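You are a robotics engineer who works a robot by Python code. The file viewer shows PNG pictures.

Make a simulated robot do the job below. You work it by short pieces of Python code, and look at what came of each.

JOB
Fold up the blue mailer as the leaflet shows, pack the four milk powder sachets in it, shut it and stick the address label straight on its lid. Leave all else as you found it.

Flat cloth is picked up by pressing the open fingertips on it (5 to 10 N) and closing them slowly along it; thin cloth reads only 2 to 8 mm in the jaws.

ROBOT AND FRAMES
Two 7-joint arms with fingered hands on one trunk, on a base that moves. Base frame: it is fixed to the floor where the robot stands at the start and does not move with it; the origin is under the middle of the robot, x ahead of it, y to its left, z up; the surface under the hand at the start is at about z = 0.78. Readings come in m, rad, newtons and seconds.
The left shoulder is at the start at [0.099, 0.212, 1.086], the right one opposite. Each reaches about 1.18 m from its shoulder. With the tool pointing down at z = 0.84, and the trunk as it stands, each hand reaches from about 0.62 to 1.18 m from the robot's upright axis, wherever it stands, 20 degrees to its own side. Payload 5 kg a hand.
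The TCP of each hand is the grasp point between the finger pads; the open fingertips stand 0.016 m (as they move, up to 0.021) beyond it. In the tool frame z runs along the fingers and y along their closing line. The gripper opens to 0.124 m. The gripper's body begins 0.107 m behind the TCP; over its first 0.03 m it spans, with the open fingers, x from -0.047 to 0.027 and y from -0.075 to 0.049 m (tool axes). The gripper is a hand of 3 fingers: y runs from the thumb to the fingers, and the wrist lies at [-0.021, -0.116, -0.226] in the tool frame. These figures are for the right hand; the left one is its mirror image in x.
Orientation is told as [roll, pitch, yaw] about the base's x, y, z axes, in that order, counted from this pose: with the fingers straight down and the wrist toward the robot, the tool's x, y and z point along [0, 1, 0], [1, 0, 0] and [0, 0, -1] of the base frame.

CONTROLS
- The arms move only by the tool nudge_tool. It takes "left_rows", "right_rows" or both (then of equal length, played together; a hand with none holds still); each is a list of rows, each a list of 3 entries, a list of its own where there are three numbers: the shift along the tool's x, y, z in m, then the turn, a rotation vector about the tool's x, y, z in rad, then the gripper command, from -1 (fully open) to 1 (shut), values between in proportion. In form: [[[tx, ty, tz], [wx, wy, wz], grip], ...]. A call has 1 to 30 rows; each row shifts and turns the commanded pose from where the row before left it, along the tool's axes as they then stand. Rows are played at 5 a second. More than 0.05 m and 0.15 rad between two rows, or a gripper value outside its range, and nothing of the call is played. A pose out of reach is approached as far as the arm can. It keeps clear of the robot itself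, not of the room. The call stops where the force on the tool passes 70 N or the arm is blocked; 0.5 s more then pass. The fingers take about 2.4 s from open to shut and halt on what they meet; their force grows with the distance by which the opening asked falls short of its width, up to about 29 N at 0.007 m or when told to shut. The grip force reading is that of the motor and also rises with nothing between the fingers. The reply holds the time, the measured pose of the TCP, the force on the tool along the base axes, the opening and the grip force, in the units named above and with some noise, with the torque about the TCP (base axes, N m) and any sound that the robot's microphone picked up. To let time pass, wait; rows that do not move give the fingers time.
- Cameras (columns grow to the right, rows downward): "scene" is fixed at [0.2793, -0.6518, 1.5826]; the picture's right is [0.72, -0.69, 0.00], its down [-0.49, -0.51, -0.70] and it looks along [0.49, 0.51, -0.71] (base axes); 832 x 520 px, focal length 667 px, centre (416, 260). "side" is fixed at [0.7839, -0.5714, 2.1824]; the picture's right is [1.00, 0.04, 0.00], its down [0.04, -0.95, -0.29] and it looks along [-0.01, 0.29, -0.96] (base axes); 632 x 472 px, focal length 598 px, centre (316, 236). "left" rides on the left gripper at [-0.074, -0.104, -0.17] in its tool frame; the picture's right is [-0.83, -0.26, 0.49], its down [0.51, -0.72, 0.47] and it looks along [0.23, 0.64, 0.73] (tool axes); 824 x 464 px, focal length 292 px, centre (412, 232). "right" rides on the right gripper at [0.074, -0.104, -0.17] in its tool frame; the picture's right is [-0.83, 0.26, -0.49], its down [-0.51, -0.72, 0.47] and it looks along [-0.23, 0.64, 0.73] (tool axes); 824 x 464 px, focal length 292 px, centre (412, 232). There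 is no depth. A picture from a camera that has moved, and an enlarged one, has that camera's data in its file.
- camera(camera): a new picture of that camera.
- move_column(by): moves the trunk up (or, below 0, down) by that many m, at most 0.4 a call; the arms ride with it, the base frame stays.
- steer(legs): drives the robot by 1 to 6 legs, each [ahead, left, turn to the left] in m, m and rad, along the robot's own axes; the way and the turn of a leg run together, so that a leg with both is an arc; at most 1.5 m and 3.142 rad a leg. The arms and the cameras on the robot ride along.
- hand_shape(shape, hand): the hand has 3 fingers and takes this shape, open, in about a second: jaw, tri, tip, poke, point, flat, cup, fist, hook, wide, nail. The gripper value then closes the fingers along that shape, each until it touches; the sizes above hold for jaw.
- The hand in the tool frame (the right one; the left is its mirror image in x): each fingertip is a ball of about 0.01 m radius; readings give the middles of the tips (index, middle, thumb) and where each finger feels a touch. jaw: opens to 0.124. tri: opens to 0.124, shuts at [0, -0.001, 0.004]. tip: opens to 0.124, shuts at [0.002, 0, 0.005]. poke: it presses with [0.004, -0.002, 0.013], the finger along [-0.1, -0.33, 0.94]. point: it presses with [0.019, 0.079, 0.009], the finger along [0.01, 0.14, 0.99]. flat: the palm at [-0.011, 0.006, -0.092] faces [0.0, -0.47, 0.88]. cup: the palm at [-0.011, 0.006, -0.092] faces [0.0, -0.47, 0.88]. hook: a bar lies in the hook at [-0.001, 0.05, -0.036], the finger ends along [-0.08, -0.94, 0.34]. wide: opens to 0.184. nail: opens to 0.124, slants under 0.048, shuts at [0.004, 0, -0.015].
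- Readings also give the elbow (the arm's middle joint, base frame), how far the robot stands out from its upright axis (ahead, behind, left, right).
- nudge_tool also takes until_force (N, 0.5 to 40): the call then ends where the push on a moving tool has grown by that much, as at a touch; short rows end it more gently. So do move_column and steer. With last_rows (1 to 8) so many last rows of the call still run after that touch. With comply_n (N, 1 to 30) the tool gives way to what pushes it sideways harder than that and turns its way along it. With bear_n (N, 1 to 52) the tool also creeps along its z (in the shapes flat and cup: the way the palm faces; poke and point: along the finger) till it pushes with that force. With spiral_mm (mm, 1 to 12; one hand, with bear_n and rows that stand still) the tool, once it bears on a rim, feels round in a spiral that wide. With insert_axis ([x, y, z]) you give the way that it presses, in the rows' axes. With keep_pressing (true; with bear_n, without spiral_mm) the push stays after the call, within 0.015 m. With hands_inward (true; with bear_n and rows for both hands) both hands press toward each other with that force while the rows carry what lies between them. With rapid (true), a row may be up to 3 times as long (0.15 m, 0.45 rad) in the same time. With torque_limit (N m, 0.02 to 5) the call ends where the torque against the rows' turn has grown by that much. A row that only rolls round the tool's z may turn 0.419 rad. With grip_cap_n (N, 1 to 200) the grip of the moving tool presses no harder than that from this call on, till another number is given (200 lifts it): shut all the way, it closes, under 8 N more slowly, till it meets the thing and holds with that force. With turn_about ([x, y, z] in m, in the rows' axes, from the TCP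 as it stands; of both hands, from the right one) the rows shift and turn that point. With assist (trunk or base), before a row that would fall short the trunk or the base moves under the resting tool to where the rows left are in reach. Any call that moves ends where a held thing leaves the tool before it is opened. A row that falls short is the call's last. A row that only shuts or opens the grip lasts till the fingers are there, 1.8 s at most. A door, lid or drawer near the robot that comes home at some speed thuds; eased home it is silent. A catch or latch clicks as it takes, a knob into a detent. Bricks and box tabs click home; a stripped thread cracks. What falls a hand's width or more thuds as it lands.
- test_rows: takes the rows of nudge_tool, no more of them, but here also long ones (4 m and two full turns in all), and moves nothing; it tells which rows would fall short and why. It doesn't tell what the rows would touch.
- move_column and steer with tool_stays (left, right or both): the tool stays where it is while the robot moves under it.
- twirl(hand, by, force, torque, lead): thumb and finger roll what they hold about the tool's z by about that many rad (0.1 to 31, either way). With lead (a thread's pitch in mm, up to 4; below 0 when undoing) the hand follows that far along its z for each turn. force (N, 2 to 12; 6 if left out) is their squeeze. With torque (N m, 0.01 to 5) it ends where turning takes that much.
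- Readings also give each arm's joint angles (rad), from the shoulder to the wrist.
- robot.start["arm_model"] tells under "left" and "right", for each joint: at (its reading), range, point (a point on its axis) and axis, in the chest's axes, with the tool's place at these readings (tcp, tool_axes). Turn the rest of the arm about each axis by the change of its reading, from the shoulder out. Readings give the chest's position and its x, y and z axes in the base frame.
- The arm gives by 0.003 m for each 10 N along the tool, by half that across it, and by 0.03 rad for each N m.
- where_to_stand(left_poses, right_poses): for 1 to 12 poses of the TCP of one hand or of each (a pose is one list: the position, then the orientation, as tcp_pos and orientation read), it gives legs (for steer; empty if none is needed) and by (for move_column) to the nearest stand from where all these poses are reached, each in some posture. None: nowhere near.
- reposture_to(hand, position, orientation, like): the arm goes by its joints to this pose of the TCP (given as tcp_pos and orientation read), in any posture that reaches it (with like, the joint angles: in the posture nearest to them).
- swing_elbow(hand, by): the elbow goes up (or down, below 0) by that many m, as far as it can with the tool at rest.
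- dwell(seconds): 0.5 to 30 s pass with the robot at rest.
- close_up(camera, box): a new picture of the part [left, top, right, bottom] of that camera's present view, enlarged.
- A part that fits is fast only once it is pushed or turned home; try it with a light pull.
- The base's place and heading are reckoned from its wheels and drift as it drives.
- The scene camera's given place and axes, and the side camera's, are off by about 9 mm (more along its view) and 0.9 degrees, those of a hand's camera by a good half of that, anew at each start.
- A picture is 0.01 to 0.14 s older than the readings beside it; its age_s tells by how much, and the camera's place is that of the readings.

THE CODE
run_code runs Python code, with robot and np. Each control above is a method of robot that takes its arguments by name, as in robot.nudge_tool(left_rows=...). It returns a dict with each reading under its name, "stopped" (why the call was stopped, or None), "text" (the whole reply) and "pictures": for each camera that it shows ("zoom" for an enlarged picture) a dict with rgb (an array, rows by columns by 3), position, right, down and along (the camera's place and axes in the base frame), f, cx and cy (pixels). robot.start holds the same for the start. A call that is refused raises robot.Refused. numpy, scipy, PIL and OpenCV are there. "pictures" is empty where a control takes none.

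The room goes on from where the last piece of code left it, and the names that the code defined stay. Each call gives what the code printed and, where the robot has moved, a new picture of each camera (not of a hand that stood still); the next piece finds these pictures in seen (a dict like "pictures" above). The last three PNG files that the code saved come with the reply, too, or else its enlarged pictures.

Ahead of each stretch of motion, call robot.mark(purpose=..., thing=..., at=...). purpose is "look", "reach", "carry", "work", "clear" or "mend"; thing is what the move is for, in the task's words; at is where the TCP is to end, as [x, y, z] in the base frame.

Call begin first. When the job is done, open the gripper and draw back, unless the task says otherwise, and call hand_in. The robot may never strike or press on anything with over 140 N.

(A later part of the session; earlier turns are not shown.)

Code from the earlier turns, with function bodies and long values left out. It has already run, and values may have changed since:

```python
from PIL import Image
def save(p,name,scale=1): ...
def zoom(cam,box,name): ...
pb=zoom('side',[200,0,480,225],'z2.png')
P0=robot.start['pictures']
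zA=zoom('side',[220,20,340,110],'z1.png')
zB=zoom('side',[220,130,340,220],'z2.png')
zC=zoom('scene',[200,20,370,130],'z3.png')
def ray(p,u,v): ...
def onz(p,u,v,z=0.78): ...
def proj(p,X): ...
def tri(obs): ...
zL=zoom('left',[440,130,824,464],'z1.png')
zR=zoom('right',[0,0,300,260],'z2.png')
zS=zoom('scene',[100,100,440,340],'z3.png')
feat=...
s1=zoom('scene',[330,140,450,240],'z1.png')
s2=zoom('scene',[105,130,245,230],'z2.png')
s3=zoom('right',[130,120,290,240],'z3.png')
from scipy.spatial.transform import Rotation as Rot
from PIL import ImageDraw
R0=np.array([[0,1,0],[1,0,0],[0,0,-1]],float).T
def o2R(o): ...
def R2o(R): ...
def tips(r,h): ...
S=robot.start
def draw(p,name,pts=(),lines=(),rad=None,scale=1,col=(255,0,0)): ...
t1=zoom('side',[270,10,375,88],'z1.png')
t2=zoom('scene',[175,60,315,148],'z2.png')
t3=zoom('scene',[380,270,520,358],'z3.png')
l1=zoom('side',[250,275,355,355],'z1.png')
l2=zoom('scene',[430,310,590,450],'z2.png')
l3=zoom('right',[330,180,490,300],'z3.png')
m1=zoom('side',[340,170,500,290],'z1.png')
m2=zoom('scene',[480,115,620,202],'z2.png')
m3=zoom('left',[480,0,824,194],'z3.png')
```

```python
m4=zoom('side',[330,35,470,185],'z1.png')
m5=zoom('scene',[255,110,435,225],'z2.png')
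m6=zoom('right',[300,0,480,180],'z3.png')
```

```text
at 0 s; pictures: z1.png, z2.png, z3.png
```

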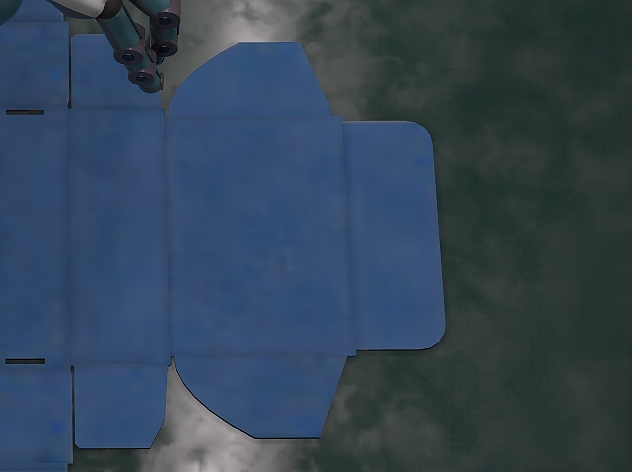

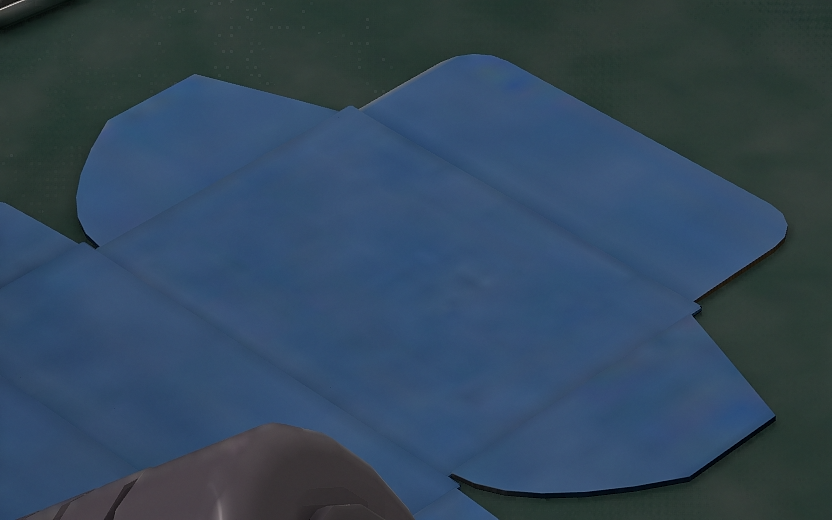

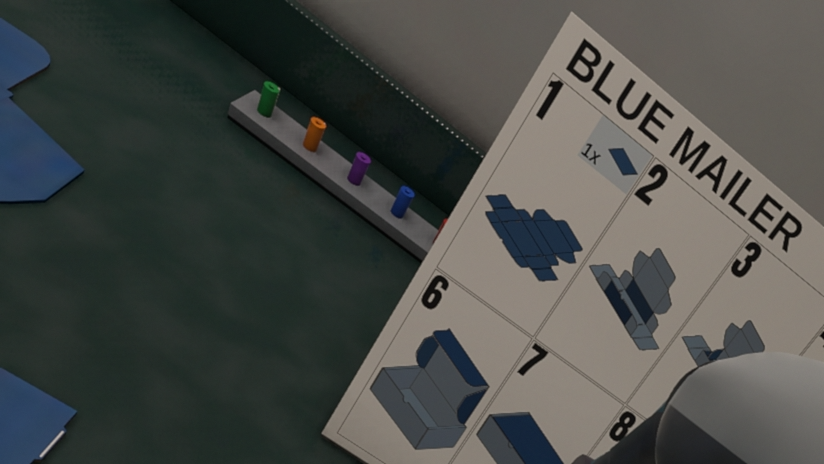

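```python
from scipy.optimize import least_squares
for p in (pb,zA,zB,t1,l1,m1,m4): p['cam']='side'
for p in (zS,zC,s1,s2,t2,t3,l2,m2,m5): p['cam']='scene'
for p in (zR,s3,l3,m6): p['cam']='right'
for p in (zL,m3): p['cam']='left'
for k,p in P0.items(): p['cam']=k
F=dict(feat)
F['wingR']=[(m4,320,437),(m6,84,171),(m3,158,353),(m5,775,416),(s1,595,323)]
F['wingR2']=[(m4,256,437),(m6,47,200),(m3,209,396),(m5,690,476)]
F['wingL']=[(m4,300,42),(m5,195,74)]
F['wingL2']=[(m4,239,43),(m5,108,121)]
F['lidcornerR']=[(m4,356,355),(s1,510,197),(m3,37,393),(m6,12,95)]
F['lidcornerL']=[(m4,342,117),(m5,352,106)]
F['innerR back']=[(zB,527,443),(s3,605,152),(zL,736,78)]
F['innerR front']=[(zB,224,444),(s3,372,411)]
F['innerL back']=[(t1,0,0)]; del F['innerL back']
F['sideL front']=[(zA,229,116),(s2,241,370)]
F['sideL back']=[(zA,532,115),(s2,608,176)]
F['sideR front']=[(zB,212,275),(s3,66,300)]
F['sideR back']=[(zB,540,273),(s3,399,29),(zL,613,136)]
F['earFL']=[(zA,106,138),(zS,80,261)]
F['earFR']=[(zB,83,250),(zR,100,414)]
F['frontL']=[(zA,68,262),(zS,106,313)]
F['earBR']=[(m4,150,448),(zR,398,183),(zL,537,96),(zS,647,306)]
F['slotL1a']=[(zA,268,266),(s2,434,450)];F['slotL1b']=[(zA,331,266),(s2,513,407)];F['slotL2a']=[(zA,428,265),(s2,629,341)];F['slotL2b']=[(zA,491,265),(s2,703,301)]
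F['lab_NL']=[(l1,126,120),(l2,180,273),(l3,290,309)]
F['lab_NR']=[(l1,101,320),(l2,338,417),(l3,469,418)]
F['lab_FL']=[(l1,425,150),(l2,405,103),(l3,395,96)]
F['lab_FR']=[(l1,406,351),(l2,563,230),(l3,543,197)]
F['green']=[(m1,571,82),(m2,211,229),(m3,67,146),(m6,272,87)]
F['orange']=[(m1,570,154),(m2,324,297),(m3,125,105),(m6,317,122)]
F['purple']=[(m1,568,229),(m3,187,64),(m6,363,158)]
F['blue']=[(m1,567,305),(m3,253,20),(m6,407,191)]
F['leafTL']=[(m1,402,275),(m2,553,66),(m6,571,12)]
F['leafBL']=[(m1,67,379),(t3,634,190),(m6,321,433)]
F['leafTLi']=[(m1,360,304),(m2,526,199),(m6,555,73)]
tl=tips(S,'left');tr=tips(S,'right')
K=[(t1,88,268,tl[2]),(t1,465,303,tl[0]),(t2,170,424,tl[2]),(t2,627,238,tl[0]),(t3,419,364,tr[1]),(t3,325,290,tr[0]),(l3,503,141,tr[0]),(l3,586,190,tr[1])]
cams=['side','scene','left','right']
CAL={c:np.zeros(6) for c in cams}
def corr(p,cal=None):
    c=(cal or CAL)[p['cam']]
    M=np.array([p['right'],p['down'],p['along']],float).T
    M2=M@Rot.from_rotvec(c[3:]).as_matrix()
    q=dict(p);q['position']=np.array(p['position'])+M@c[:3];q['right'],q['down'],q['along']=M2.T
    return q
def solve(F,K,flat=(),verbose=True):
    names=list(F)
    X0=np.concatenate([np.concatenate([CAL[c] for c in cams])]+[tri([(corr(p),u,v) for p,u,v in F[n]])[0] for n in names])
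    def res(x):
        cal={c:x[6*i:6*i+6] for i,c in enumerate(cams)};out=[];cache={}
        def C(p):
            if id(p) not in cache: cache[id(p)]=corr(p,cal)
            return cache[id(p)]
        for c in cams:
            k=1 if c in('side','scene') else 0.6
            out+=list(cal[c]/(k*np.array([.005,.005,.009,.011,.011,.011])))
        for j,n in enumerate(names):
            X=x[24+3*j:27+3*j]
            for p,u,v in F[n]:
                out+=list((proj(C(p),X)-[u,v])/(p['f']*(0.0005 if p['cam'] in('side','scene') else 0.0015)))
            if n in flat: out.append((X[2]-0.783)/0.003)
        for p,u,v,X in K:
            dist=(X-p['position'])@np.array(p['along'])
            out+=list((proj(C(p),X)-[u,v])/(p['f']*0.0015/dist))
        return np.array(out)
    s=least_squares(res,X0,loss='soft_l1')
    for i,c in enumerate(cams): CAL[c]=s.x[6*i:6*i+6]
    pts={n:s.x[24+3*j:27+3*j] for j,n in enumerate(names)}
    if verbose:
        print(CAL,s.cost)
        for n in names: print(n,pts[n],np.round(tri([(corr(p),u,v) for p,u,v in F[n]])[1],4))
        for p,u,v,X in K: print(p['cam'],proj(corr(p),X)-[u,v])
    return pts
pts=solve(F,K,flat=['slotR1a','slotL2b'])
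```

```text
{'side': array([-0.0021, -0.0009,  0.0063, -0.0079,  0.0018, -0.0086]), 'scene': array([ 0.0003, -0.0064,  0.0147,  0.0096,  0.0129,  0.0007]), 'left': array([-0.0043, -0.0016, -0.0037, -0.0072, -0.0026,  0.0029]), 'right': array([-0.004 ,  0.0026, -0.0078, -0.0058, -0.0066,  0.0041])} 25.26087678405132
base front-right [0.6152 0.065  0.7811] [0.0003 0.0002 0.0001]
base back-right [0.772  0.0737 0.7817] [0.0001 0.0003 0.0004]
slotR1a [0.6375 0.0708 0.7829] [0.0005 0.0001 0.0005]
slotR1b [0.6686 0.0724 0.7823] [0.0001 0.0003 0.0004]
slotR2a [0.7187 0.0758 0.7819] [0.0007 0.0006 0.0005]
slotR2b [0.7499 0.0767 0.7822] [0.     0.0001 0.0001]
innerR back [ 0.7741 -0.0953  0.782 ] [0.0003 0.0003 0.0003]
innerR front [ 0.6325 -0.1034  0.7828] [0.0002 0.0002]
wingR [0.9723 0.0223 0.7818] [0.0003 0.0003 0.0003 0.0003 0.0001]
lid hinge R [0.852  0.0847 0.7834] [0.0002 0.001  0.0005 0.0005]
slotL1a [0.624  0.2992 0.7829] [0.0002 0.0002]
slotL1b [0.6559 0.3009 0.7825] [0.0001 0.0001]
slotL2a [0.7049 0.3039 0.7828] [0.0001 0.0001]
slotL2b [0.7368 0.3055 0.7825] [0.0001 0.0001]
base front-left [0.6022 0.3014 0.7832] [0.0008 0.0008]
base back-left [0.7584 0.3103 0.7826] [0.0006 0.0006]
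wingR2 [0.9214 0.0194 0.7818] [0.0005 0.0011 0.0004 0.0003]
wingL [0.952  0.385  0.7825] [0. 0.]
wingL2 [0.8998 0.3811 0.7829] [0.0001 0.0001]
lidcornerR [1.0011 0.0961 0.7807] [0.0001 0.0006 0.0006 0.0001]
lidcornerL [0.9882 0.314  0.7826] [0. 0.]
sideL front [0.5977 0.3861 0.7817] [0.0001 0.0001]
sideL back [0.7532 0.3947 0.782 ] [0. 0.]
sideR front [ 0.6204 -0.0193  0.7825] [0.0001 0.0001]
sideR back [ 0.7759 -0.01    0.7813] [0.0004 0.0001 0.0003]
earFL [0.5368 0.3679 0.7835] [0.0005 0.0005]
earFR [ 0.558  -0.0097  0.7828] [0. 0.]
frontL [0.5229 0.2965 0.7822] [0.0002 0.0002]
earBR [0.8374 0.0063 0.7814] [0.0003 0.0007 0.0002 0.0009]
lab_NL [ 0.6721 -0.3168  0.8551] [0.0001 0.0002 0.0001]
lab_NR [ 0.6684 -0.3929  0.8553] [0.     0.     0.0001]
lab_FL [ 0.7863 -0.3227  0.8553] [0.0002 0.0002 0.0003]
lab_FR [ 0.7826 -0.3987  0.8552] [0.0001 0.0001 0.0003]
green [ 1.1708 -0.0264  0.8181] [0.0003 0.0002 0.0003 0.0002]
orange [ 1.1687 -0.074   0.8184] [0.0002 0.0006 0.0007 0.0008]
purple [ 1.1662 -0.122   0.8179] [0.0003 0.0005 0.0003]
blue [ 1.1639 -0.17    0.8181] [0.0002 0.0002 0.0004]
leafTL [ 1.0177 -0.2249  1.0451] [0.0004 0.0002 0.0003]
leafBL [ 0.8678 -0.2225  0.7839] [0.0002 0.0004 0.0006]
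leafTLi [ 1.0014 -0.2343  1.0196] [0.0002 0.0002 0.0003]
side [ 4.0021 -1.5834]
side [-2.3654  2.4404]
scene [-0.0687 -4.1197]
scene [-1.3009  1.0883]
scene [1.8334 0.9331]
scene [-7.1716 -0.4036]
right [-3.3146 -2.5772]
right [1.9594 2.1233]
at 0 s; pictures: none, as the robot has not moved
```

```python
AM=S['arm_model']
def fk(h,q,chest=None,full=False):
    m=AM[h];R=np.eye(3);t=np.zeros(3);P=[];A=[]
    for i in range(7):
        a=np.array(m['axis'][i]);a=a/np.linalg.norm(a);p=np.array(m['point'][i])
        P.append(R@p+t);A.append(R@a)
        Ri=Rot.from_rotvec(a*(q[i]-m['at'][i])).as_matrix()
        t=R@(p-Ri@p)+t;R=R@Ri
    pos=R@np.array(m['tcp'])+t;Rt=R@np.array(m['tool_axes']).T
    cp,cR=chest
    out=(cp+cR@pos,cR@Rt)
    if full: return out+(np.array(P)@cR.T+cp,np.array(A)@cR.T)
    return out
def chest_of(r): return (np.array(r['chest position']),np.array(r['chest axes']).T)
for h in('left','right'):
    o=fk(h,S[h+'_joint angles'],chest_of(S),True);print(o[0],R2o(o[1]));print(o[2]);print((o[2][4:]-o[0])@o[1],o[3][4:]@o[1])
for p,u,v in [(zB,35,471),(zB,71,232),(zA,173,136),(zA,180,86),(P0['side'],188,471),(s2,0,222),(s2,178,425)]: print('edge',onz(corr(p),u,v,0.78))
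for n,uv in dict(B1=(363,157),B2=(424,201),B3=(583,137),B4=(522,101),A1=(446,238),A2=(527,276),A3=(659,196),A4=(580,163),D1=(204,303),D2=(325,310),C1=(177,384),C2=(243,432)).items(): print(n,onz(corr(zC),*uv,0.795))
for n,uv in dict(tray1=(228,455),tray2=(745,232),tray3=(495,82)).items(): print(n,onz(corr(zC),*uv,0.792))
for uv in [(229,239),(254,239),(229,358),(254,358)]: print('rack',onz(corr(P0['side']),*uv,0.80))
```

```text
[0.7477 0.2218 0.9785] [0.0008 0.0012 0.0002]
[[0.0988 0.1265 1.0859]
 [0.0988 0.2103 1.0859]
 [0.1953 0.2862 1.0116]
 [0.4464 0.4525 0.8608]
 [0.5284 0.3937 0.9661]
 [0.6322 0.2429 1.2041]
 [0.6652 0.243  1.1602]]
[[ 0.172  -0.2193  0.0127]
 [ 0.0214 -0.1157 -0.2255]
 [ 0.0214 -0.0827 -0.1816]] [[ 0.5018 -0.3447  0.7933]
 [-0.8321 -0.443   0.3338]
 [-0.     -0.6018 -0.7987]]
[ 0.5731 -0.3253  1.0097] [-0.0004 -0.001   0.0011]
[[ 0.0988 -0.1294  1.0859]
 [ 0.0988 -0.2131  1.0859]
 [ 0.1357 -0.348   1.0535]
 [ 0.2522 -0.6588  0.9968]
 [ 0.3371 -0.5729  1.0784]
 [ 0.4571 -0.3466  1.2352]
 [ 0.4903 -0.3466  1.1912]]
[[-0.2474 -0.2362 -0.0689]
 [-0.0213 -0.1158 -0.2256]
 [-0.0213 -0.0827 -0.1816]] [[ 0.7529  0.4011 -0.5218]
 [ 0.6443 -0.6107  0.4602]
 [-0.      0.6018  0.7986]]
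edge [ 0.5449 -0.1206  0.78  ]
edge [0.5509 0.0004 0.78  ]
edge [0.5698 0.3738 0.78  ]
edge [0.571  0.4037 0.78  ]
edge [ 0.515  -0.6988  0.78  ]
edge [0.5761 0.5289 0.78  ]
edge [0.5679 0.3763 0.78  ]
B1 [1.0931 0.6565 0.795 ]
B2 [1.0883 0.5986 0.795 ]
B3 [1.1874 0.5962 0.795 ]
B4 [1.1889 0.6488 0.795 ]
A1 [1.0741 0.5615 0.795 ]
A2 [1.0803 0.5053 0.795 ]
A3 [1.1764 0.5219 0.795 ]
A4 [1.1691 0.5757 0.795 ]
D1 [0.9536 0.5912 0.795 ]
D2 [0.9914 0.5463 0.795 ]
C1 [0.9039 0.5392 0.795 ]
C2 [0.9027 0.4845 0.795 ]
tray1 [0.8894 0.4776 0.792 ]
tray2 [1.1876 0.4692 0.792 ]
tray3 [1.1951 0.6804 0.792 ]
rack [ 0.559 -0.175  0.8  ]
rack [ 0.6188 -0.1719  0.8   ]
rack [ 0.5848 -0.4546  0.8   ]
rack [ 0.6412 -0.4517  0.8   ]
at 0 s; pictures: none, as the robot has not moved
```

```python
def ik(h,pos,R,chest,q0,elb=None,w=0.02):
    lo,hi=np.array(AM[h]['range']).T
    def f(q):
        p,Rt,P,A=fk(h,q,chest,True)
        r=[*(p-pos)*10,*Rot.from_matrix(Rt@R.T).as_rotvec()*3,*(w*(q-q0))]
        if elb is not None: r.append(0.5*(P[3][2]-elb))
        return np.array(r)
    s=least_squares(f,np.clip(q0,lo+.021,hi-.021),bounds=(lo+.02,hi-.02))
    p,Rt,P,A=fk(h,s.x,chest,True)
    return s.x,np.linalg.norm(p-pos),np.linalg.norm(Rot.from_matrix(Rt@R.T).as_rotvec()),P
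def ori(yaw=0,tilt=0,roll=0):
    # degrees. tilt>0: fingers swing toward tool +y (forward), roll>0: fingers swing to the left; then yaw about z
    return Rot.from_euler('z',yaw,degrees=True).as_matrix()@Rot.from_euler('x',roll,degrees=True).as_matrix()@Rot.from_euler('y',-tilt,degrees=True).as_matrix()@R0
print(ori(0,30)[:,2],ori(0,0,30)[:,2])
LP=[([0.56,0.27,0.83],ori(0,45)),([0.69,0.25,0.80],ori(-60,0)),([0.67,0.45,0.79],ori(-90,10)),([0.68,0.31,0.83],ori(-90,0)),([0.68,0.36,0.83],ori(0,0)),([1.04,0.21,0.79],ori(0,0)),([0.75,0.21,1.05],ori(0,0))]
RP=[([0.69,0.12,0.80],ori(60,0)),([0.70,-0.08,0.79],ori(90,10)),([0.69,0.06,0.83],ori(90,0)),([0.69,0.02,0.83],ori(0,0)),([0.68,-0.355,0.86],ori(0,80))]
r=robot.where_to_stand(left_poses=[list(p)+list(R2o(R)) for p,R in LP],right_poses=[list(p)+list(R2o(R)) for p,R in RP]);print(r['text'])
cp,cR=chest_of(S)
for d in [(0,0,0),(0,0.19,0),(-0.1,0.19,0),(-0.05,0.19,0.2)]:
    print('stand',d)
    for h,L in(('left',LP),('right',RP)):
        for p,R in L:
            q,e,er,P=ik(h,np.array(p),R,(cp+d,cR),np.array(S[h+'_joint angles']))
            print(h,p,np.round(q,2),round(e,3),round(er,3),'elbow',np.round(P[3],2))
```

```text
[ 0.5    0.    -0.866] [ 0.     0.5   -0.866]
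legs: [[0.15, -0.15, 0.0]]
by: 0.1
stand (0, 0, 0)
left [0.56, 0.27, 0.83] [ 0.18  0.74  0.07  2.49 -0.25 -0.61  0.94] 0.054 0.097 elbow [-0.02  0.53  0.75]
left [0.69, 0.25, 0.8] [ 1.13  0.6  -0.12  1.95  1.19 -1.73 -0.47] 0.0 0.0 elbow [0.32 0.48 0.76]
left [0.67, 0.45, 0.79] [ 1.13  0.75  0.08  1.52  1.61 -1.99 -1.24] 0.0 0.0 elbow [0.3  0.54 0.8 ]
left [0.68, 0.31, 0.83] [ 1.25  0.63 -0.09  1.76  1.46 -1.99 -0.94] 0.0 0.0 elbow [0.35 0.49 0.79]
left [0.68, 0.36, 0.83] [ 1.    0.74 -0.01  2.16  0.71 -1.74  0.4 ] 0.0 0.0 elbow [0.26 0.53 0.77]
left [1.04, 0.21, 0.79] [ 1.69  0.31 -0.55  1.07  0.48 -1.32  0.3 ] 0.0 0.0 elbow [0.51 0.34 0.89]
left [0.75, 0.21, 1.05] [ 1.78  0.65 -0.53  1.97  0.88 -1.99  0.73] 0.0 0.0 elbow [0.47 0.49 0.95]
right [0.69, 0.12, 0.8] [ 1.59  0.37 -0.96  1.89 -2.16  1.41 -2.98] 0.0 0.0 elbow [ 0.48 -0.36  0.84]
right [0.7, -0.08, 0.79] [ 2.68  0.62 -2.55  1.81 -2.84 -0.5  -2.01] 0.025 0.145 elbow [ 0.47 -0.48  1.24]
right [0.69, 0.06, 0.83] [ 2.86  0.29 -2.51  2.02 -1.57  0.03 -2.98] 0.034 0.246 elbow [ 0.48 -0.33  1.35]
right [0.69, 0.02, 0.83] [ 1.62  0.43 -0.99  2.1  -2.6   1.88 -2.  ] 0.0 0.0 elbow [ 0.48 -0.39  0.86]
right [0.68, -0.355, 0.86] [ 0.37  0.35  0.24  2.19 -2.84 -0.06 -2.98] 0.007 0.048 elbow [ 0.02 -0.39  0.65]
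stand (0, 0.19, 0)
left [0.56, 0.27, 0.83] [ 1.12  0.7  -1.22  2.49 -0.75 -1.57  1.25] 0.049 0.078 elbow [0.29 0.68 0.75]
left [0.69, 0.25, 0.8] [ 1.28  0.46 -0.47  2.01  1.02 -1.64 -0.18] 0.0 0.0 elbow [0.39 0.6  0.76]
left [0.67, 0.45, 0.79] [ 1.13  0.46  0.04  1.79  1.43 -1.98 -0.97] 0.0 0.0 elbow [0.34 0.62 0.73]
left [0.68, 0.31, 0.83] [ 1.32  0.42 -0.31  1.87  1.32 -1.9  -0.69] 0.0 0.0 elbow [0.41 0.58 0.77]
left [0.68, 0.36, 0.83] [ 1.24  0.58 -0.44  2.24  0.52 -1.88  0.71] 0.0 0.0 elbow [0.36 0.65 0.77]
left [1.04, 0.21, 0.79] [ 1.74  0.09 -0.67  0.98  0.36 -1.33  0.5 ] 0.0 0.0 elbow [0.54 0.42 0.9 ]
left [0.75, 0.21, 1.05] [ 1.97  0.42 -0.85  1.9   0.86 -1.99  1.03] 0.0 0.0 elbow [0.54 0.57 1.01]
right [0.69, 0.12, 0.8] [ 2.5   0.82 -2.08  2.01 -1.61  0.58 -2.98] 0.001 0.009 elbow [ 0.44 -0.35  1.17]
right [0.7, -0.08, 0.79] [ 2.7   1.01 -2.55  2.11 -2.17  0.11 -2.98] 0.089 0.5 elbow [ 0.35 -0.42  1.19]
right [0.69, 0.06, 0.83] [ 2.86  0.69 -2.55  2.16 -1.85  0.22 -2.98] 0.058 0.358 elbow [ 0.42 -0.31  1.3 ]
right [0.69, 0.02, 0.83] [ 1.45  0.8  -0.75  2.21 -2.44  1.7  -2.19] 0.0 0.0 elbow [ 0.37 -0.35  0.87]
right [0.68, -0.355, 0.86] [ 2.95  2.09 -2.55  1.97 -2.17 -0.48 -2.98] 0.059 0.198 elbow [-0.04 -0.45  0.92]
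stand (-0.1, 0.19, 0)
left [0.56, 0.27, 0.83] [ 0.98  0.62 -0.81  2.45 -0.48 -1.35  1.01] 0.0 0.0 elbow [0.16 0.66 0.72]
left [0.69, 0.25, 0.8] [ 1.4   0.37 -0.47  1.72  1.   -1.6  -0.33] 0.0 0.0 elbow [0.34 0.56 0.78]
left [0.67, 0.45, 0.79] [ 1.33  0.44 -0.08  1.48  1.36 -1.93 -1.1 ] 0.0 0.0 elbow [0.3  0.6  0.78]
left [0.68, 0.31, 0.83] [ 1.47  0.35 -0.34  1.56  1.25 -1.88 -0.86] 0.0 0.0 elbow [0.36 0.55 0.81]
left [0.68, 0.36, 0.83] [ 1.36  0.52 -0.49  1.98  0.5  -1.77  0.62] 0.0 0.0 elbow [0.3  0.62 0.79]
left [1.04, 0.21, 0.79] [ 2.06 -0.14 -0.61  0.16  0.41 -0.9   0.29] 0.014 0.032 elbow [0.47 0.31 1.05]
left [0.75, 0.21, 1.05] [ 1.85  0.2  -0.6   1.63  0.51 -1.99  0.66] 0.0 0.0 elbow [0.45 0.47 0.95]
right [0.69, 0.12, 0.8] [ 2.53  0.69 -2.15  1.82 -1.57  0.51 -2.98] 0.014 0.105 elbow [ 0.37 -0.3   1.19]
right [0.7, -0.08, 0.79] [ 2.49  0.71 -2.55  1.23 -2.84 -1.07 -2.07] 0.039 0.279 elbow [ 0.37 -0.32  1.17]
right [0.69, 0.06, 0.83] [ 2.8   0.61 -2.55  1.97 -1.87  0.13 -2.98] 0.063 0.446 elbow [ 0.35 -0.28  1.29]
right [0.69, 0.02, 0.83] [ 1.55  0.7  -0.78  1.95 -2.46  1.61 -2.31] 0.0 0.0 elbow [ 0.32 -0.31  0.87]
right [0.68, -0.355, 0.86] [ 0.54  0.69  0.23  1.77 -2.59 -0.26 -2.97] 0.0 0.0 elbow [ 0.   -0.33  0.72]
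stand (-0.05, 0.19, 0.2)
left [0.56, 0.27, 0.83] [ 0.87  0.75 -1.13  2.21 -0.9  -1.23  1.49] 0.0 0.0 elbow [0.15 0.7  0.93]
left [0.69, 0.25, 0.8] [ 1.13  0.45 -0.57  1.71  0.92 -1.3  -0.43] 0.0 0.0 elbow [0.29 0.59 0.91]
left [0.67, 0.45, 0.79] [ 1.05  0.45 -0.1   1.46  1.31 -1.72 -1.34] 0.0 0.0 elbow [0.26 0.61 0.91]
left [0.68, 0.31, 0.83] [ 1.18  0.42 -0.42  1.6   1.18 -1.63 -1.02] 0.0 0.0 elbow [0.31 0.58 0.92]
left [0.68, 0.36, 0.83] [ 1.03  0.57 -0.55  1.98  0.32 -1.45  0.68] 0.0 0.0 elbow [0.24 0.64 0.92]
left [1.04, 0.21, 0.79] [ 1.84 -0.13 -0.66  0.16  0.36 -0.71  0.36] 0.007 0.013 elbow [0.5  0.31 1.14]
left [0.75, 0.21, 1.05] [ 1.5   0.29 -0.67  1.86  0.38 -1.84  0.74] 0.0 0.0 elbow [0.42 0.52 1.01]
right [0.69, 0.12, 0.8] [ 2.36  0.57 -2.4   1.72 -1.66  0.17 -2.98] 0.001 0.004 elbow [ 0.46 -0.26  1.33]
right [0.7, -0.08, 0.79] [ 2.26  0.73 -2.55  1.31 -2.84 -0.83 -2.31] 0.023 0.172 elbow [ 0.42 -0.33  1.28]
right [0.69, 0.06, 0.83] [ 2.47  0.6  -2.55  1.85 -2.07  0.04 -2.98] 0.04 0.3 elbow [ 0.45 -0.28  1.37]
right [0.69, 0.02, 0.83] [ 1.22  0.73 -0.84  1.96 -2.71  1.36 -2.24] 0.0 0.0 elbow [ 0.28 -0.32  0.99]
right [0.68, -0.355, 0.86] [ 0.45  0.64  0.06  1.49 -2.63 -0.68 -2.98] 0.0 0.0 elbow [ 0.02 -0.31  0.9 ]
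at 0 s; pictures: scene, side
```

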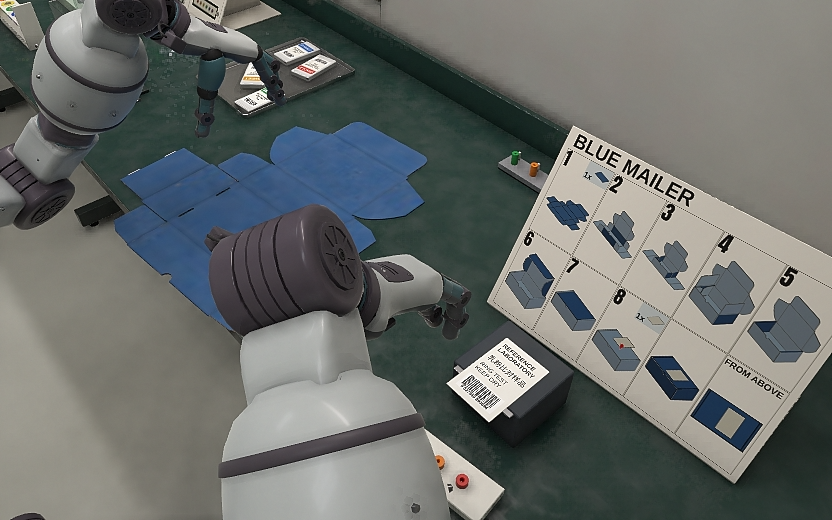

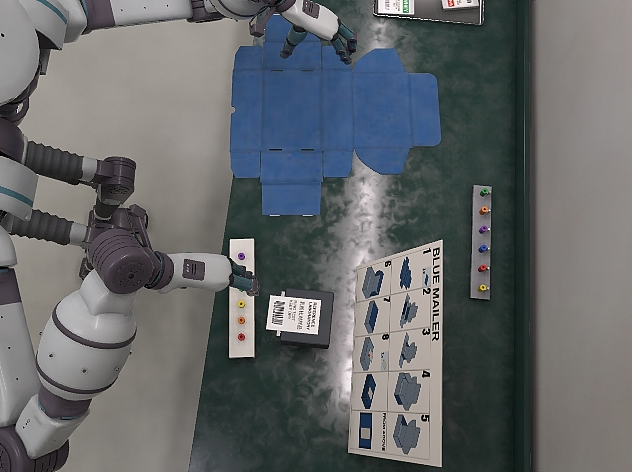

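```python
def show(r,hs=('left','right')):
    print('t',r.get('clock'),'stopped',r.get('stopped'))
    for h in hs:
        if h+'_tcp_pos' in r: print(h,r[h+'_tcp_pos'],'ori',np.round(np.degrees(r[h+'_orientation']),1),'F',r[h+'_ft_force'],'w',r[h+'_width'],'gf',r[h+'_finger_force'],'q',r.get(h+'_joint angles'),'elb',r.get(h+'_elbow'))
    for k in r:
        if 'touch' in k or 'sound' in k or 'mean' in k: print(k,r[k])
robot.mark(purpose='reach',thing='blue mailer',at=[0.574,-0.154,1.159])
r=robot.move_column(by=0.15);print(r['text'])
r=robot.steer(legs=[[0.0,0.17,0.0]]);print(r['text'])
LAST=r
```

```text
clock: 2.4
left_tcp_pos: [0.7477, 0.223, 1.1291]
left_orientation: [-0.002, 0.0, -0.001]
left_ft_force: [0.6, -0.1, -0.3]
left_wrist_torque: [0.03, -0.01, -0.01]
left_width: 0.1237
left_finger_force: 0.0
left_shape: jaw
left_fingertips: [[-0.009, 0.0708, 0.0033], [0.0167, 0.0705, 0.0051], [-0.0003, -0.0714, 0.0022]]
left_joint angles: [1.422, 0.511, -0.346, 1.96, 0.635, -2.002, 0.532]
left_elbow: [0.4369, 0.4353, 1.0051]
right_tcp_pos: [0.5752, -0.3252, 1.159]
right_orientation: [0.002, -0.002, -0.004]
right_ft_force: [0.0, -0.4, 0.0]
right_wrist_torque: [0.02, -0.02, 0.01]
right_width: 0.1238
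right_finger_force: 0.0
right_shape: jaw
right_fingertips: [[0.0098, 0.0711, 0.0044], [-0.016, 0.0723, 0.0049], [-0.0005, -0.072, 0.0021]]
right_joint angles: [1.457, 1.223, -0.459, 2.32, -1.892, 1.71, -2.281]
right_elbow: [0.2383, -0.6535, 1.1565]
trunk travel left (down, up): [-0.425, 0.138]
robot x, y, heading: [0.003, 0.0002, 0.002]
stands out: [0.844, 0.262, 0.525, 0.749]
chest position: [0.0558, 0.0005, 1.2389]
chest axes: [[0.8837, 0.0001, -0.468], [0.0, 1.0, 0.0002], [0.468, -0.0001, 0.8837]]
clock: 5.0
left_tcp_pos: [0.747, 0.393, 1.1293]
left_orientation: [-0.002, -0.002, -0.003]
left_ft_force: [-0.3, -0.2, -0.4]
left_wrist_torque: [-0.05, 0.0, -0.02]
left_width: 0.1237
left_finger_force: 0.0
left_shape: jaw
left_fingertips: [[-0.009, 0.0708, 0.0033], [0.0167, 0.0705, 0.0051], [-0.0003, -0.0714, 0.0022]]
left_joint angles: [1.422, 0.513, -0.346, 1.96, 0.637, -2.002, 0.531]
left_elbow: [0.4359, 0.6033, 1.0107]
right_tcp_pos: [0.5729, -0.1538, 1.1598]
right_orientation: [0.0, -0.002, -0.005]
right_ft_force: [0.3, 0.5, -0.1]
right_wrist_torque: [-0.03, 0.0, -0.01]
right_width: 0.1238
right_finger_force: 0.0
right_shape: jaw
right_fingertips: [[0.0098, 0.0711, 0.0044], [-0.016, 0.0723, 0.0049], [-0.0005, -0.072, 0.0021]]
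right_joint angles: [1.459, 1.222, -0.461, 2.32, -1.892, 1.712, -2.281]
right_elbow: [0.2402, -0.4855, 1.1536]
trunk travel left (down, up): [-0.425, 0.139]
robot x, y, heading: [0.0007, 0.1699, -0.004]
stands out: [0.844, 0.262, 0.526, 0.748]
chest position: [0.0551, 0.17, 1.2408]
chest axes: [[0.8839, -0.0016, -0.4677], [0.0015, 1.0, -0.0005], [0.4677, -0.0003, 0.8839]]
at 5 s; pictures: scene, right, left, side
```

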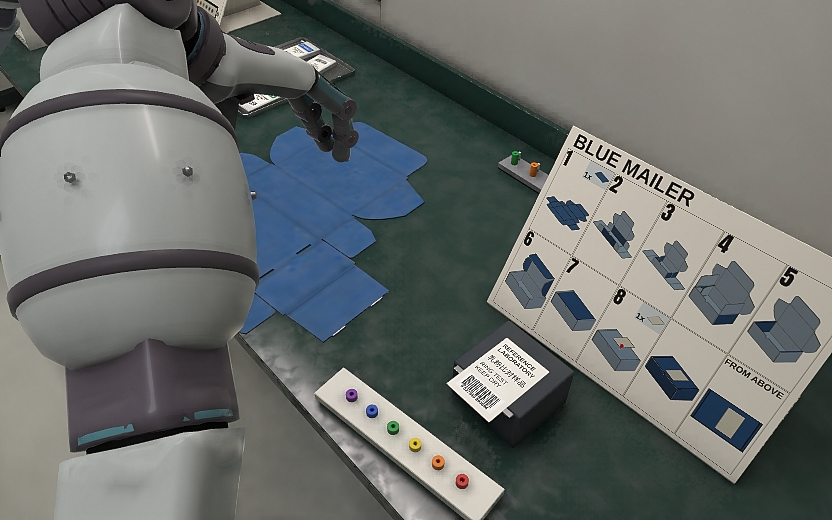

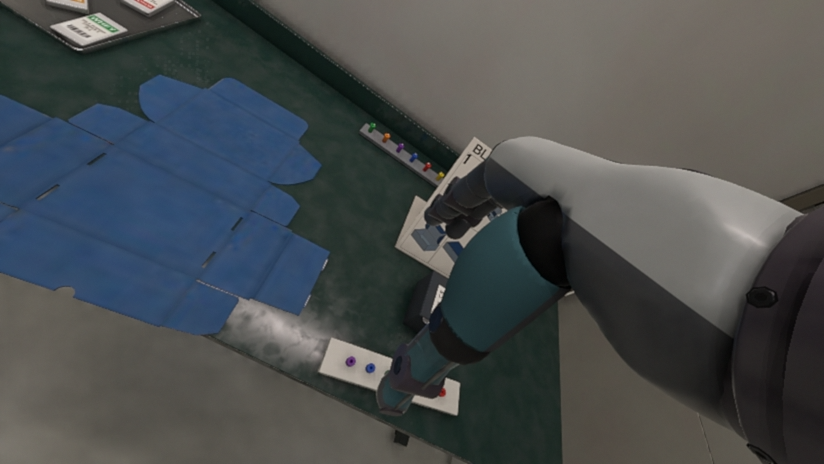

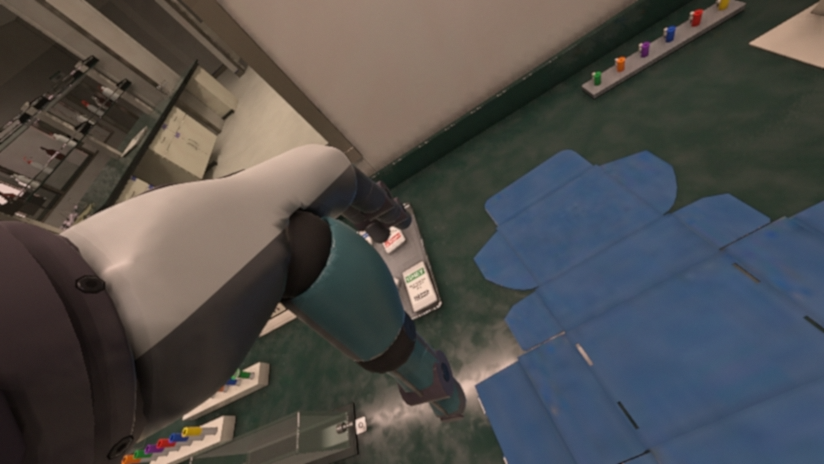

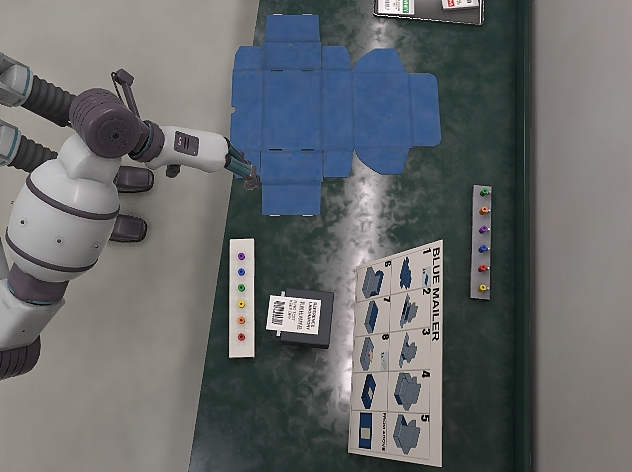

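```python
def Z(cam,box=None,name=None):
    if box is None: p=robot.camera(camera=cam)['pictures'][cam]
    else: p=robot.close_up(camera=cam,box=[int(b) for b in box])['pictures']['zoom']
    p=dict(p);p['cam']=cam
    if name: save(p,name)
    return p
a1=Z('right',[0,60,400,345]);draw(corr(a1),'z1.png',pts.values())
a2=Z('left',[440,130,824,464]);draw(corr(a2),'z2.png',pts.values())
a3=Z('side',[130,100,280,210]);draw(corr(a3),'z3.png',tips(LAST,'right'),rad=0.01)
```

```text
at 5 s; pictures: z1.png, z2.png, z3.png
```

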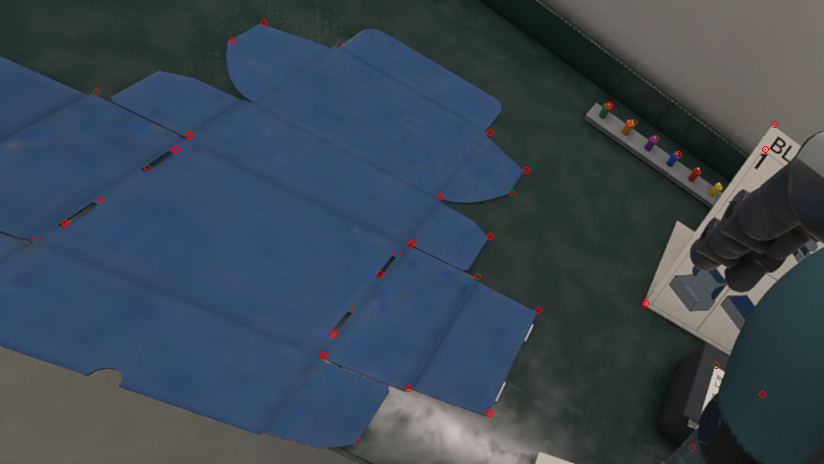

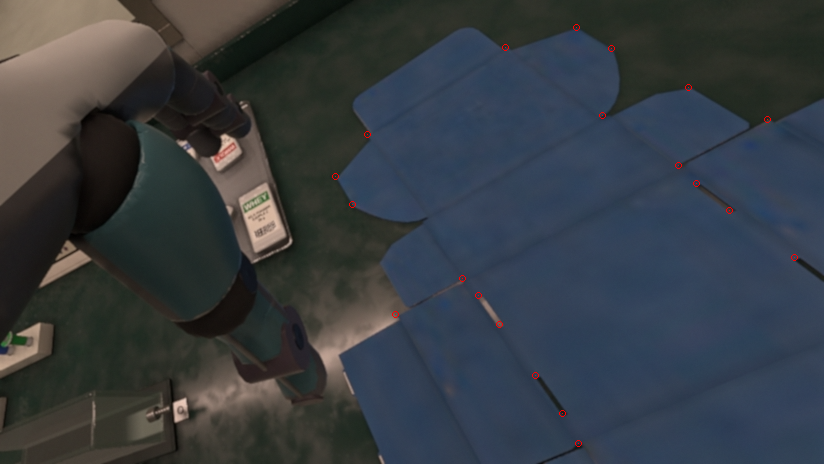

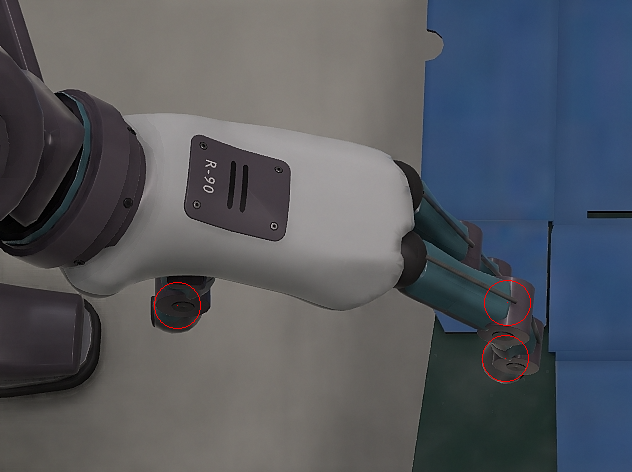

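```python
from scipy.spatial.transform import Slerp
from scipy.interpolate import PchipInterpolator
BOX=dict(c=np.array([0.687,0.1876,0.78]),yaw=0.056)
def Rz(a): return Rot.from_euler('z',a).as_matrix()
def W(a,b,z=0.0): return BOX['c']+Rz(BOX['yaw'])@np.array([a,b,z],float)
def Loc(X): return Rz(-BOX['yaw'])@(np.array(X)-BOX['c'])
def O(yaw=0,tilt=0,roll=0): return Rz(BOX['yaw'])@ori(yaw,tilt,roll)
for n in pts: print(n,Loc(pts[n]))
for uv in [(180,408),(170,380),(178,450),(50,325),(50,360)]: print('left thing',onz(corr(a2),*uv,0.80))
def pose(h,r=None):
    r=r or LAST
    return np.array(r[h+'_tcp_pos']),o2R(r[h+'_orientation'])
def best_ik(h,p,R,q0=(1.3,0.6,-0.5,1.8,0.9,-1.4,-0.2)):
    return ik(h,np.array(p),R,chest_of(LAST),np.array(q0))
for h,p,R in [('right',W(0.02,-0.06,0.17),O(50,0)),('right',W(0.02,-0.06,0.015),O(50,0)),('right',W(0,-0.28,0.015),O(90,0)),('left',W(-0.11,0.07,0.047),O(0,55)),('left',W(0.36,0,0.01),O(0,0)),('left',W(0,0.28,0.015),O(-90,0))]:
    q,e,er,P=best_ik(h,p,R);print(h,p,np.round(q,2),round(e,3),round(er,3),'elbow',np.round(P[3],2))
```

```text
base front-right [-0.0786 -0.1184  0.0011]
base back-right [ 0.0785 -0.1184  0.0017]
slotR1a [-0.056  -0.1138  0.0029]
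slotR1b [-0.0248 -0.114   0.0023]
slotR2a [ 0.0254 -0.1134  0.0019]
slotR2b [ 0.0566 -0.1143  0.0022]
innerR back [ 0.0711 -0.2873  0.002 ]
innerR front [-0.0707 -0.2875  0.0028]
wingR [ 0.2756 -0.181   0.0018]
lid hinge R [ 0.159  -0.112   0.0034]
slotL1a [-0.0566  0.1149  0.0029]
slotL1b [-0.0247  0.1149  0.0025]
slotL2a [0.0244 0.1151 0.0028]
slotL2b [0.0563 0.1149 0.0025]
base front-left [-0.0783  0.1184  0.0032]
base back-left [0.0781 0.1185 0.0026]
wingR2 [ 0.2247 -0.1811  0.0018]
wingL [0.2756 0.1822 0.0025]
wingL2 [0.2233 0.1813 0.0029]
lidcornerR [ 0.3085 -0.109   0.0007]
lidcornerL [0.3078 0.1094 0.0026]
sideL front [-0.078   0.2032  0.0017]
sideL back [0.0777 0.2031 0.002 ]
sideR front [-0.0781 -0.2029  0.0025]
sideR back [ 0.0777 -0.2022  0.0013]
earFL [-0.1399  0.1884  0.0035]
earFR [-0.1399 -0.1898  0.0028]
frontL [-0.1578  0.1179  0.0022]
earBR [ 0.14   -0.1894  0.0014]
lab_NL [-0.0431 -0.5028  0.0751]
lab_NR [-0.0511 -0.5785  0.0753]
lab_FL [ 0.0705 -0.5151  0.0753]
lab_FR [ 0.0626 -0.5907  0.0752]
green [ 0.4711 -0.2407  0.0381]
orange [ 0.4663 -0.2882  0.0384]
purple [ 0.4612 -0.3359  0.0379]
blue [ 0.4561 -0.3837  0.0381]
leafTL [ 0.3071 -0.4304  0.2651]
leafBL [ 0.1576 -0.4196  0.0039]
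leafTLi [ 0.2903 -0.4389  0.2396]
left thing [0.7523 0.6994 0.8   ]
left thing [0.789  0.7098 0.8   ]
left thing [0.71   0.7106 0.8   ]
left thing [0.9601 0.9538 0.8   ]
left thing [0.9002 0.9492 0.8   ]
right [0.7103 0.1288 0.95  ] [ 1.25  0.48 -0.6   1.91  0.98 -1.54 -0.05] 0.0 0.0 elbow [ 0.39 -0.24  0.94]
right [0.7103 0.1288 0.795 ] [ 1.06  0.48 -0.65  1.81  0.87 -1.31 -0.17] 0.0 0.0 elbow [ 0.33 -0.24  0.88]
right [ 0.7027 -0.092   0.795 ] [ 1.07  0.66 -0.44  1.54  1.43 -1.62 -1.19] 0.0 0.0 elbow [ 0.31 -0.32  0.93]
left [0.5733 0.2513 0.827 ] [ 0.58  0.68 -1.01  2.25 -1.14 -1.21  1.46] 0.0 0.0 elbow [0.13 0.66 0.84]
left [1.0464 0.2077 0.79  ] [ 1.58  0.02 -0.72  0.63  0.33 -1.01  0.52] 0.0 0.0 elbow [0.51 0.37 1.04]
left [0.6713 0.4672 0.795 ] [ 0.96  0.75 -0.36  1.64  1.45 -1.56 -1.11] 0.0 0.0 elbow [0.27 0.7  0.93]
at 5 s; pictures: none, as the robot has not moved
```

```python
p=W(0.02,-0.065,0.20);R=O(50,0)
q,e,er,P=best_ik('right',p,R)
robot.mark(purpose='reach',thing='blue mailer (hold its base)',at=list(W(0.02,-0.065,0.015)))
try:
    r=robot.reposture_to(hand='right',position=list(p),orientation=list(R2o(R)),like=list(q));LAST=r;show(r)
except robot.Refused as e: print('refused',e)
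```

```text
t 10.7 stopped None
left [0.7471, 0.3925, 1.1294] ori [-0.1 -0.1 -0.2] F [0.1, 0.8, -0.8] w 0.1237 gf 0.1 q [1.422, 0.513, -0.346, 1.96, 0.637, -2.002, 0.531] elb [0.4359, 0.6033, 1.0107]
right [0.7102, 0.1232, 0.98] ori [-0.3 -0.1 53.2] F [-0.8, 0.5, -0.2] w 0.1239 gf 0.1 q [1.407, 0.599, -0.766, 1.916, 1.112, -1.431, 0.052] elb [0.4139, -0.2919, 1.0036]
at 11 s; pictures: scene, right, side
```

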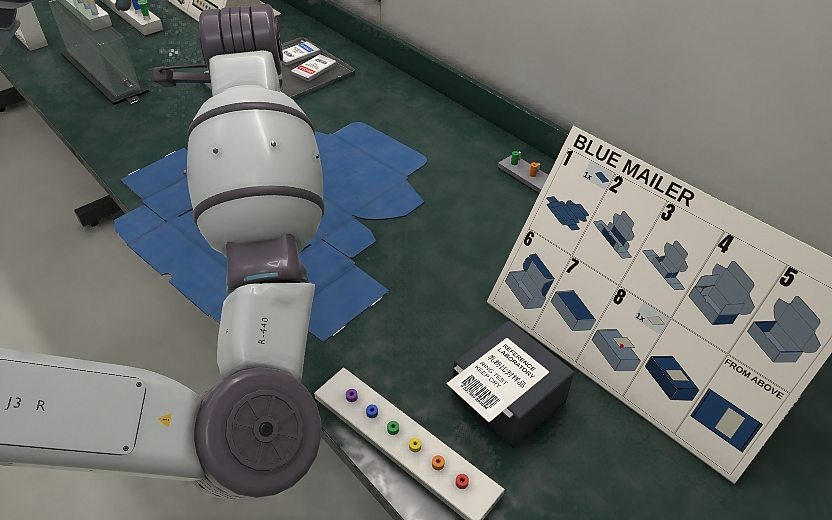

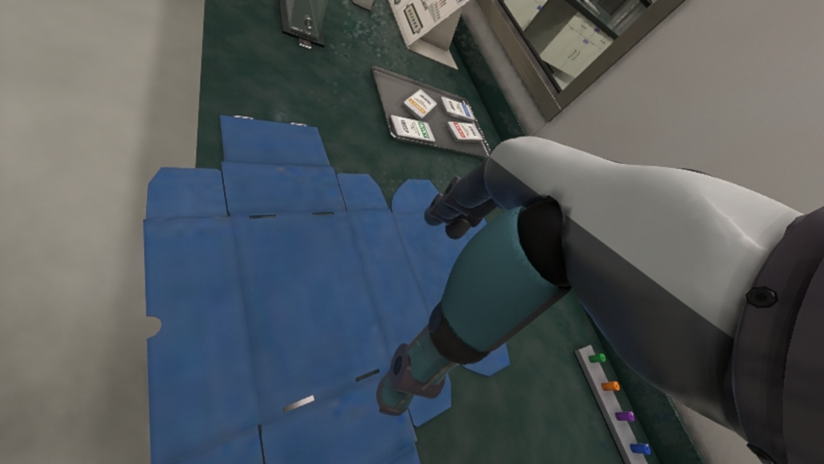

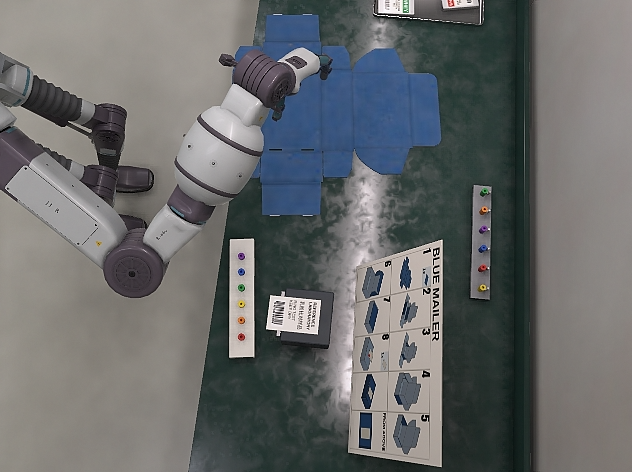

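```python
GR={'left':-1.0,'right':-1.0}
def rotv(R): return Rot.from_matrix(R).as_rotvec()
def dense(start,keys,v=0.035,w=0.11):
    """start=(p,R,g); keys=[(p,R,g)] -> function of s in [0,1], and its length in rows"""
    Ks=[start]+[(np.array(k[0],float),k[1],k[2]) for k in keys]
    T=[0]
    for a,b in zip(Ks[:-1],Ks[1:]):
        T.append(T[-1]+max(np.linalg.norm(b[0]-a[0])/v,np.linalg.norm(rotv(a[1].T@b[1]))/w,abs(b[2]-a[2])/0.25,1e-3))
    T=np.array(T)
    fp=PchipInterpolator(T,np.array([k[0] for k in Ks]));fg=PchipInterpolator(T,np.array([k[2] for k in Ks]))
    sl=Slerp(T,Rot.from_matrix(np.array([k[1] for k in Ks])))
    def f(s):
        t=min(max(s,0),1)*T[-1]; return fp(t),sl(t).as_matrix(),float(np.clip(fg(t),-1,1))
    return f,T[-1]
def ease(n,k=1.5):
    w=np.minimum(1,np.minimum((np.arange(n)+1)/(k+1),(n-np.arange(n))/(k+1)));return np.cumsum(w)/w.sum()
def torows(start,seq):
    p,R=start[:2];rows=[]
    for q,Rq,g in seq:
        rows.append([[float(x) for x in R.T@(q-p)],[float(x) for x in rotv(R.T@Rq)],float(g)]);p,R=q,Rq
    return rows
def plan(left=None,right=None,v=0.035,w=0.11,n=None,eas=1.5,start=None):
    D={}
    for h,k in(('left',left),('right',right)):
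        if k is not None:
            st=(start or {}).get(h) or (*pose(h),GR[h]);D[h]=(st,)+dense(st,k,v,w)
    N=n or int(np.ceil(max(d[2] for d in D.values())+eas))
    while True:
        ss=ease(N,eas) if eas else (np.arange(N)+1)/N
        seq={h:[d[1](s) for s in ss] for h,d in D.items()}
        rows={h:torows(D[h][0],seq[h]) for h in D}
        if all(np.linalg.norm(r[0])<0.0495 and np.linalg.norm(r[1])<0.148 for h in rows for r in rows[h]): break
        N+=1
    return rows,seq
def check(rows):
    n=len(next(iter(rows.values())))
    if n>30:
        print('rows',n,'(testing first 30)')
    r=robot.test_rows(**{h+'_rows':v[:30] for h,v in rows.items()});print(n,'rows:',r['text'])
def run(rows,quiet=False,**kw):
    global LAST
    n=len(next(iter(rows.values())))
    k=int(np.ceil(n/30));m=int(np.ceil(n/k))
    for i in range(0,n,m):
        r=robot.nudge_tool(**{h+'_rows':v[i:i+m] for h,v in rows.items()},**kw)
        LAST=dict(LAST);LAST.update(r)
        for h in rows: GR[h]=rows[h][min(i+m,n)-1][2]
        if r['stopped']: break
    if not quiet:
        show(r,list(rows))
        extra=[l for l in r['text'].split('\n') if not any(l.startswith(s) for s in('clock','left_','right_','trunk','robot x','stands','chest'))]
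        if extra: print(extra)
    return r
def go(left=None,right=None,v=0.035,w=0.11,n=None,eas=1.5,test=False,start=None,**kw):
    rows,seq=plan(left,right,v,w,n,eas,start)
    if test: check(rows);return rows,seq
    return run(rows,**kw)
def shape(s,h):
    global LAST
    r=robot.hand_shape(shape=s,hand=h);LAST=dict(LAST);LAST.update(r);GR[h]=-1.0;print(h,s,r[h+'_fingertips'],r[h+'_width']);return r
def at(tip,R,off):  # TCP position that puts tool-frame point off at tip
    return np.array(tip)-R@np.array(off)
TH=np.array([0,-0.0714,0.0022])
RL=O(0,52)
kl=[(at(W(-0.19,0.09,0.12),O(0,35),TH),O(0,35),-1),(at(W(-0.178,0.07,-0.02),RL,TH),RL,-1)]
kr=[(W(0.03,-0.065,0.035),O(85,0),0.8)]
go(kl,kr,test=True);
```

```text
14 rows: left hand would fall short: row 6, 7, 8, 9, 10, 11, 12, 13, 14 (row 6: joint 4 at its end (1 is at the shoulder); short by 0.024 m and 0.052 rad; another posture of the arm reaches the last pose; with assist the robot looks for a place from which the rows are in reach)
left fingertips at the last pose, as now bent (base frame): [[0.595, 0.243, 0.871], [0.595, 0.268, 0.87], [0.505, 0.247, 0.76]]
right fingertips at the last pose, as now bent (base frame): [[0.713, 0.197, 0.811], [0.738, 0.197, 0.81], [0.718, 0.053, 0.813]]
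at 11 s; pictures: scene, side
```

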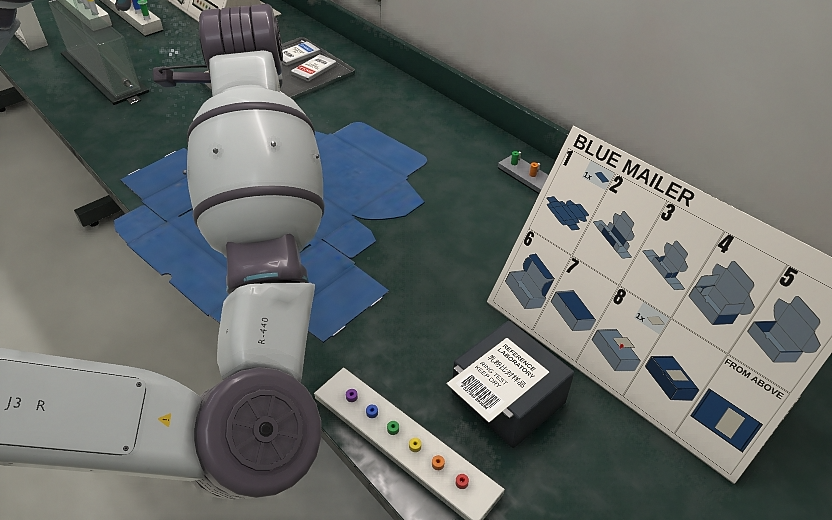

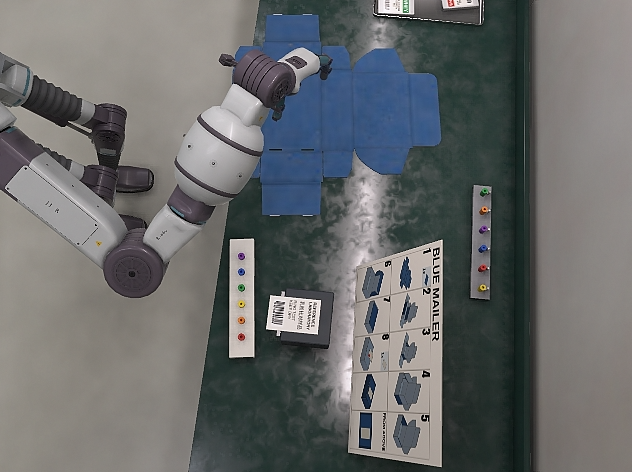

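```python
def hingept(rho,th,off=0.012,a0=-0.0783,sg=-1):
    t=np.radians(th)  # point behind a wall raised by th
    return a0+sg*(rho*np.cos(t)+off*np.sin(t)), 0.002+rho*np.sin(t)-off*np.cos(t)
for yaw,tilt in[(-30,52),(-40,56)]:
    RL=O(yaw,tilt)
    kl=[(at(W(-0.165,0.11,0.08),O(yaw,30),TH),O(yaw,30),-1),(at(W(-0.178,0.09,0.02),O(yaw,42),TH),O(yaw,42),-1),(at(W(-0.176,0.085,-0.02),RL,TH),RL,-1)]
    arc=[]
    for th in(0,15,30,45,60,75,90,105,120):
        a,z=hingept(0.062,th);Rr=O(yaw,tilt-max(0,th-30)*0.15);arc.append((at(W(a,0.085,z),Rr,TH),Rr,-1))
    go(kl+arc,None,test=True);
```

```text
20 rows: every row is in reach
left fingertips at the last pose, as now bent (base frame): [[0.722, 0.21, 0.928], [0.734, 0.232, 0.928], [0.625, 0.269, 0.841]]
20 rows: every row is in reach
left fingertips at the last pose, as now bent (base frame): [[0.705, 0.198, 0.936], [0.72, 0.218, 0.935], [0.624, 0.269, 0.841]]
at 11 s; pictures: scene, side
```

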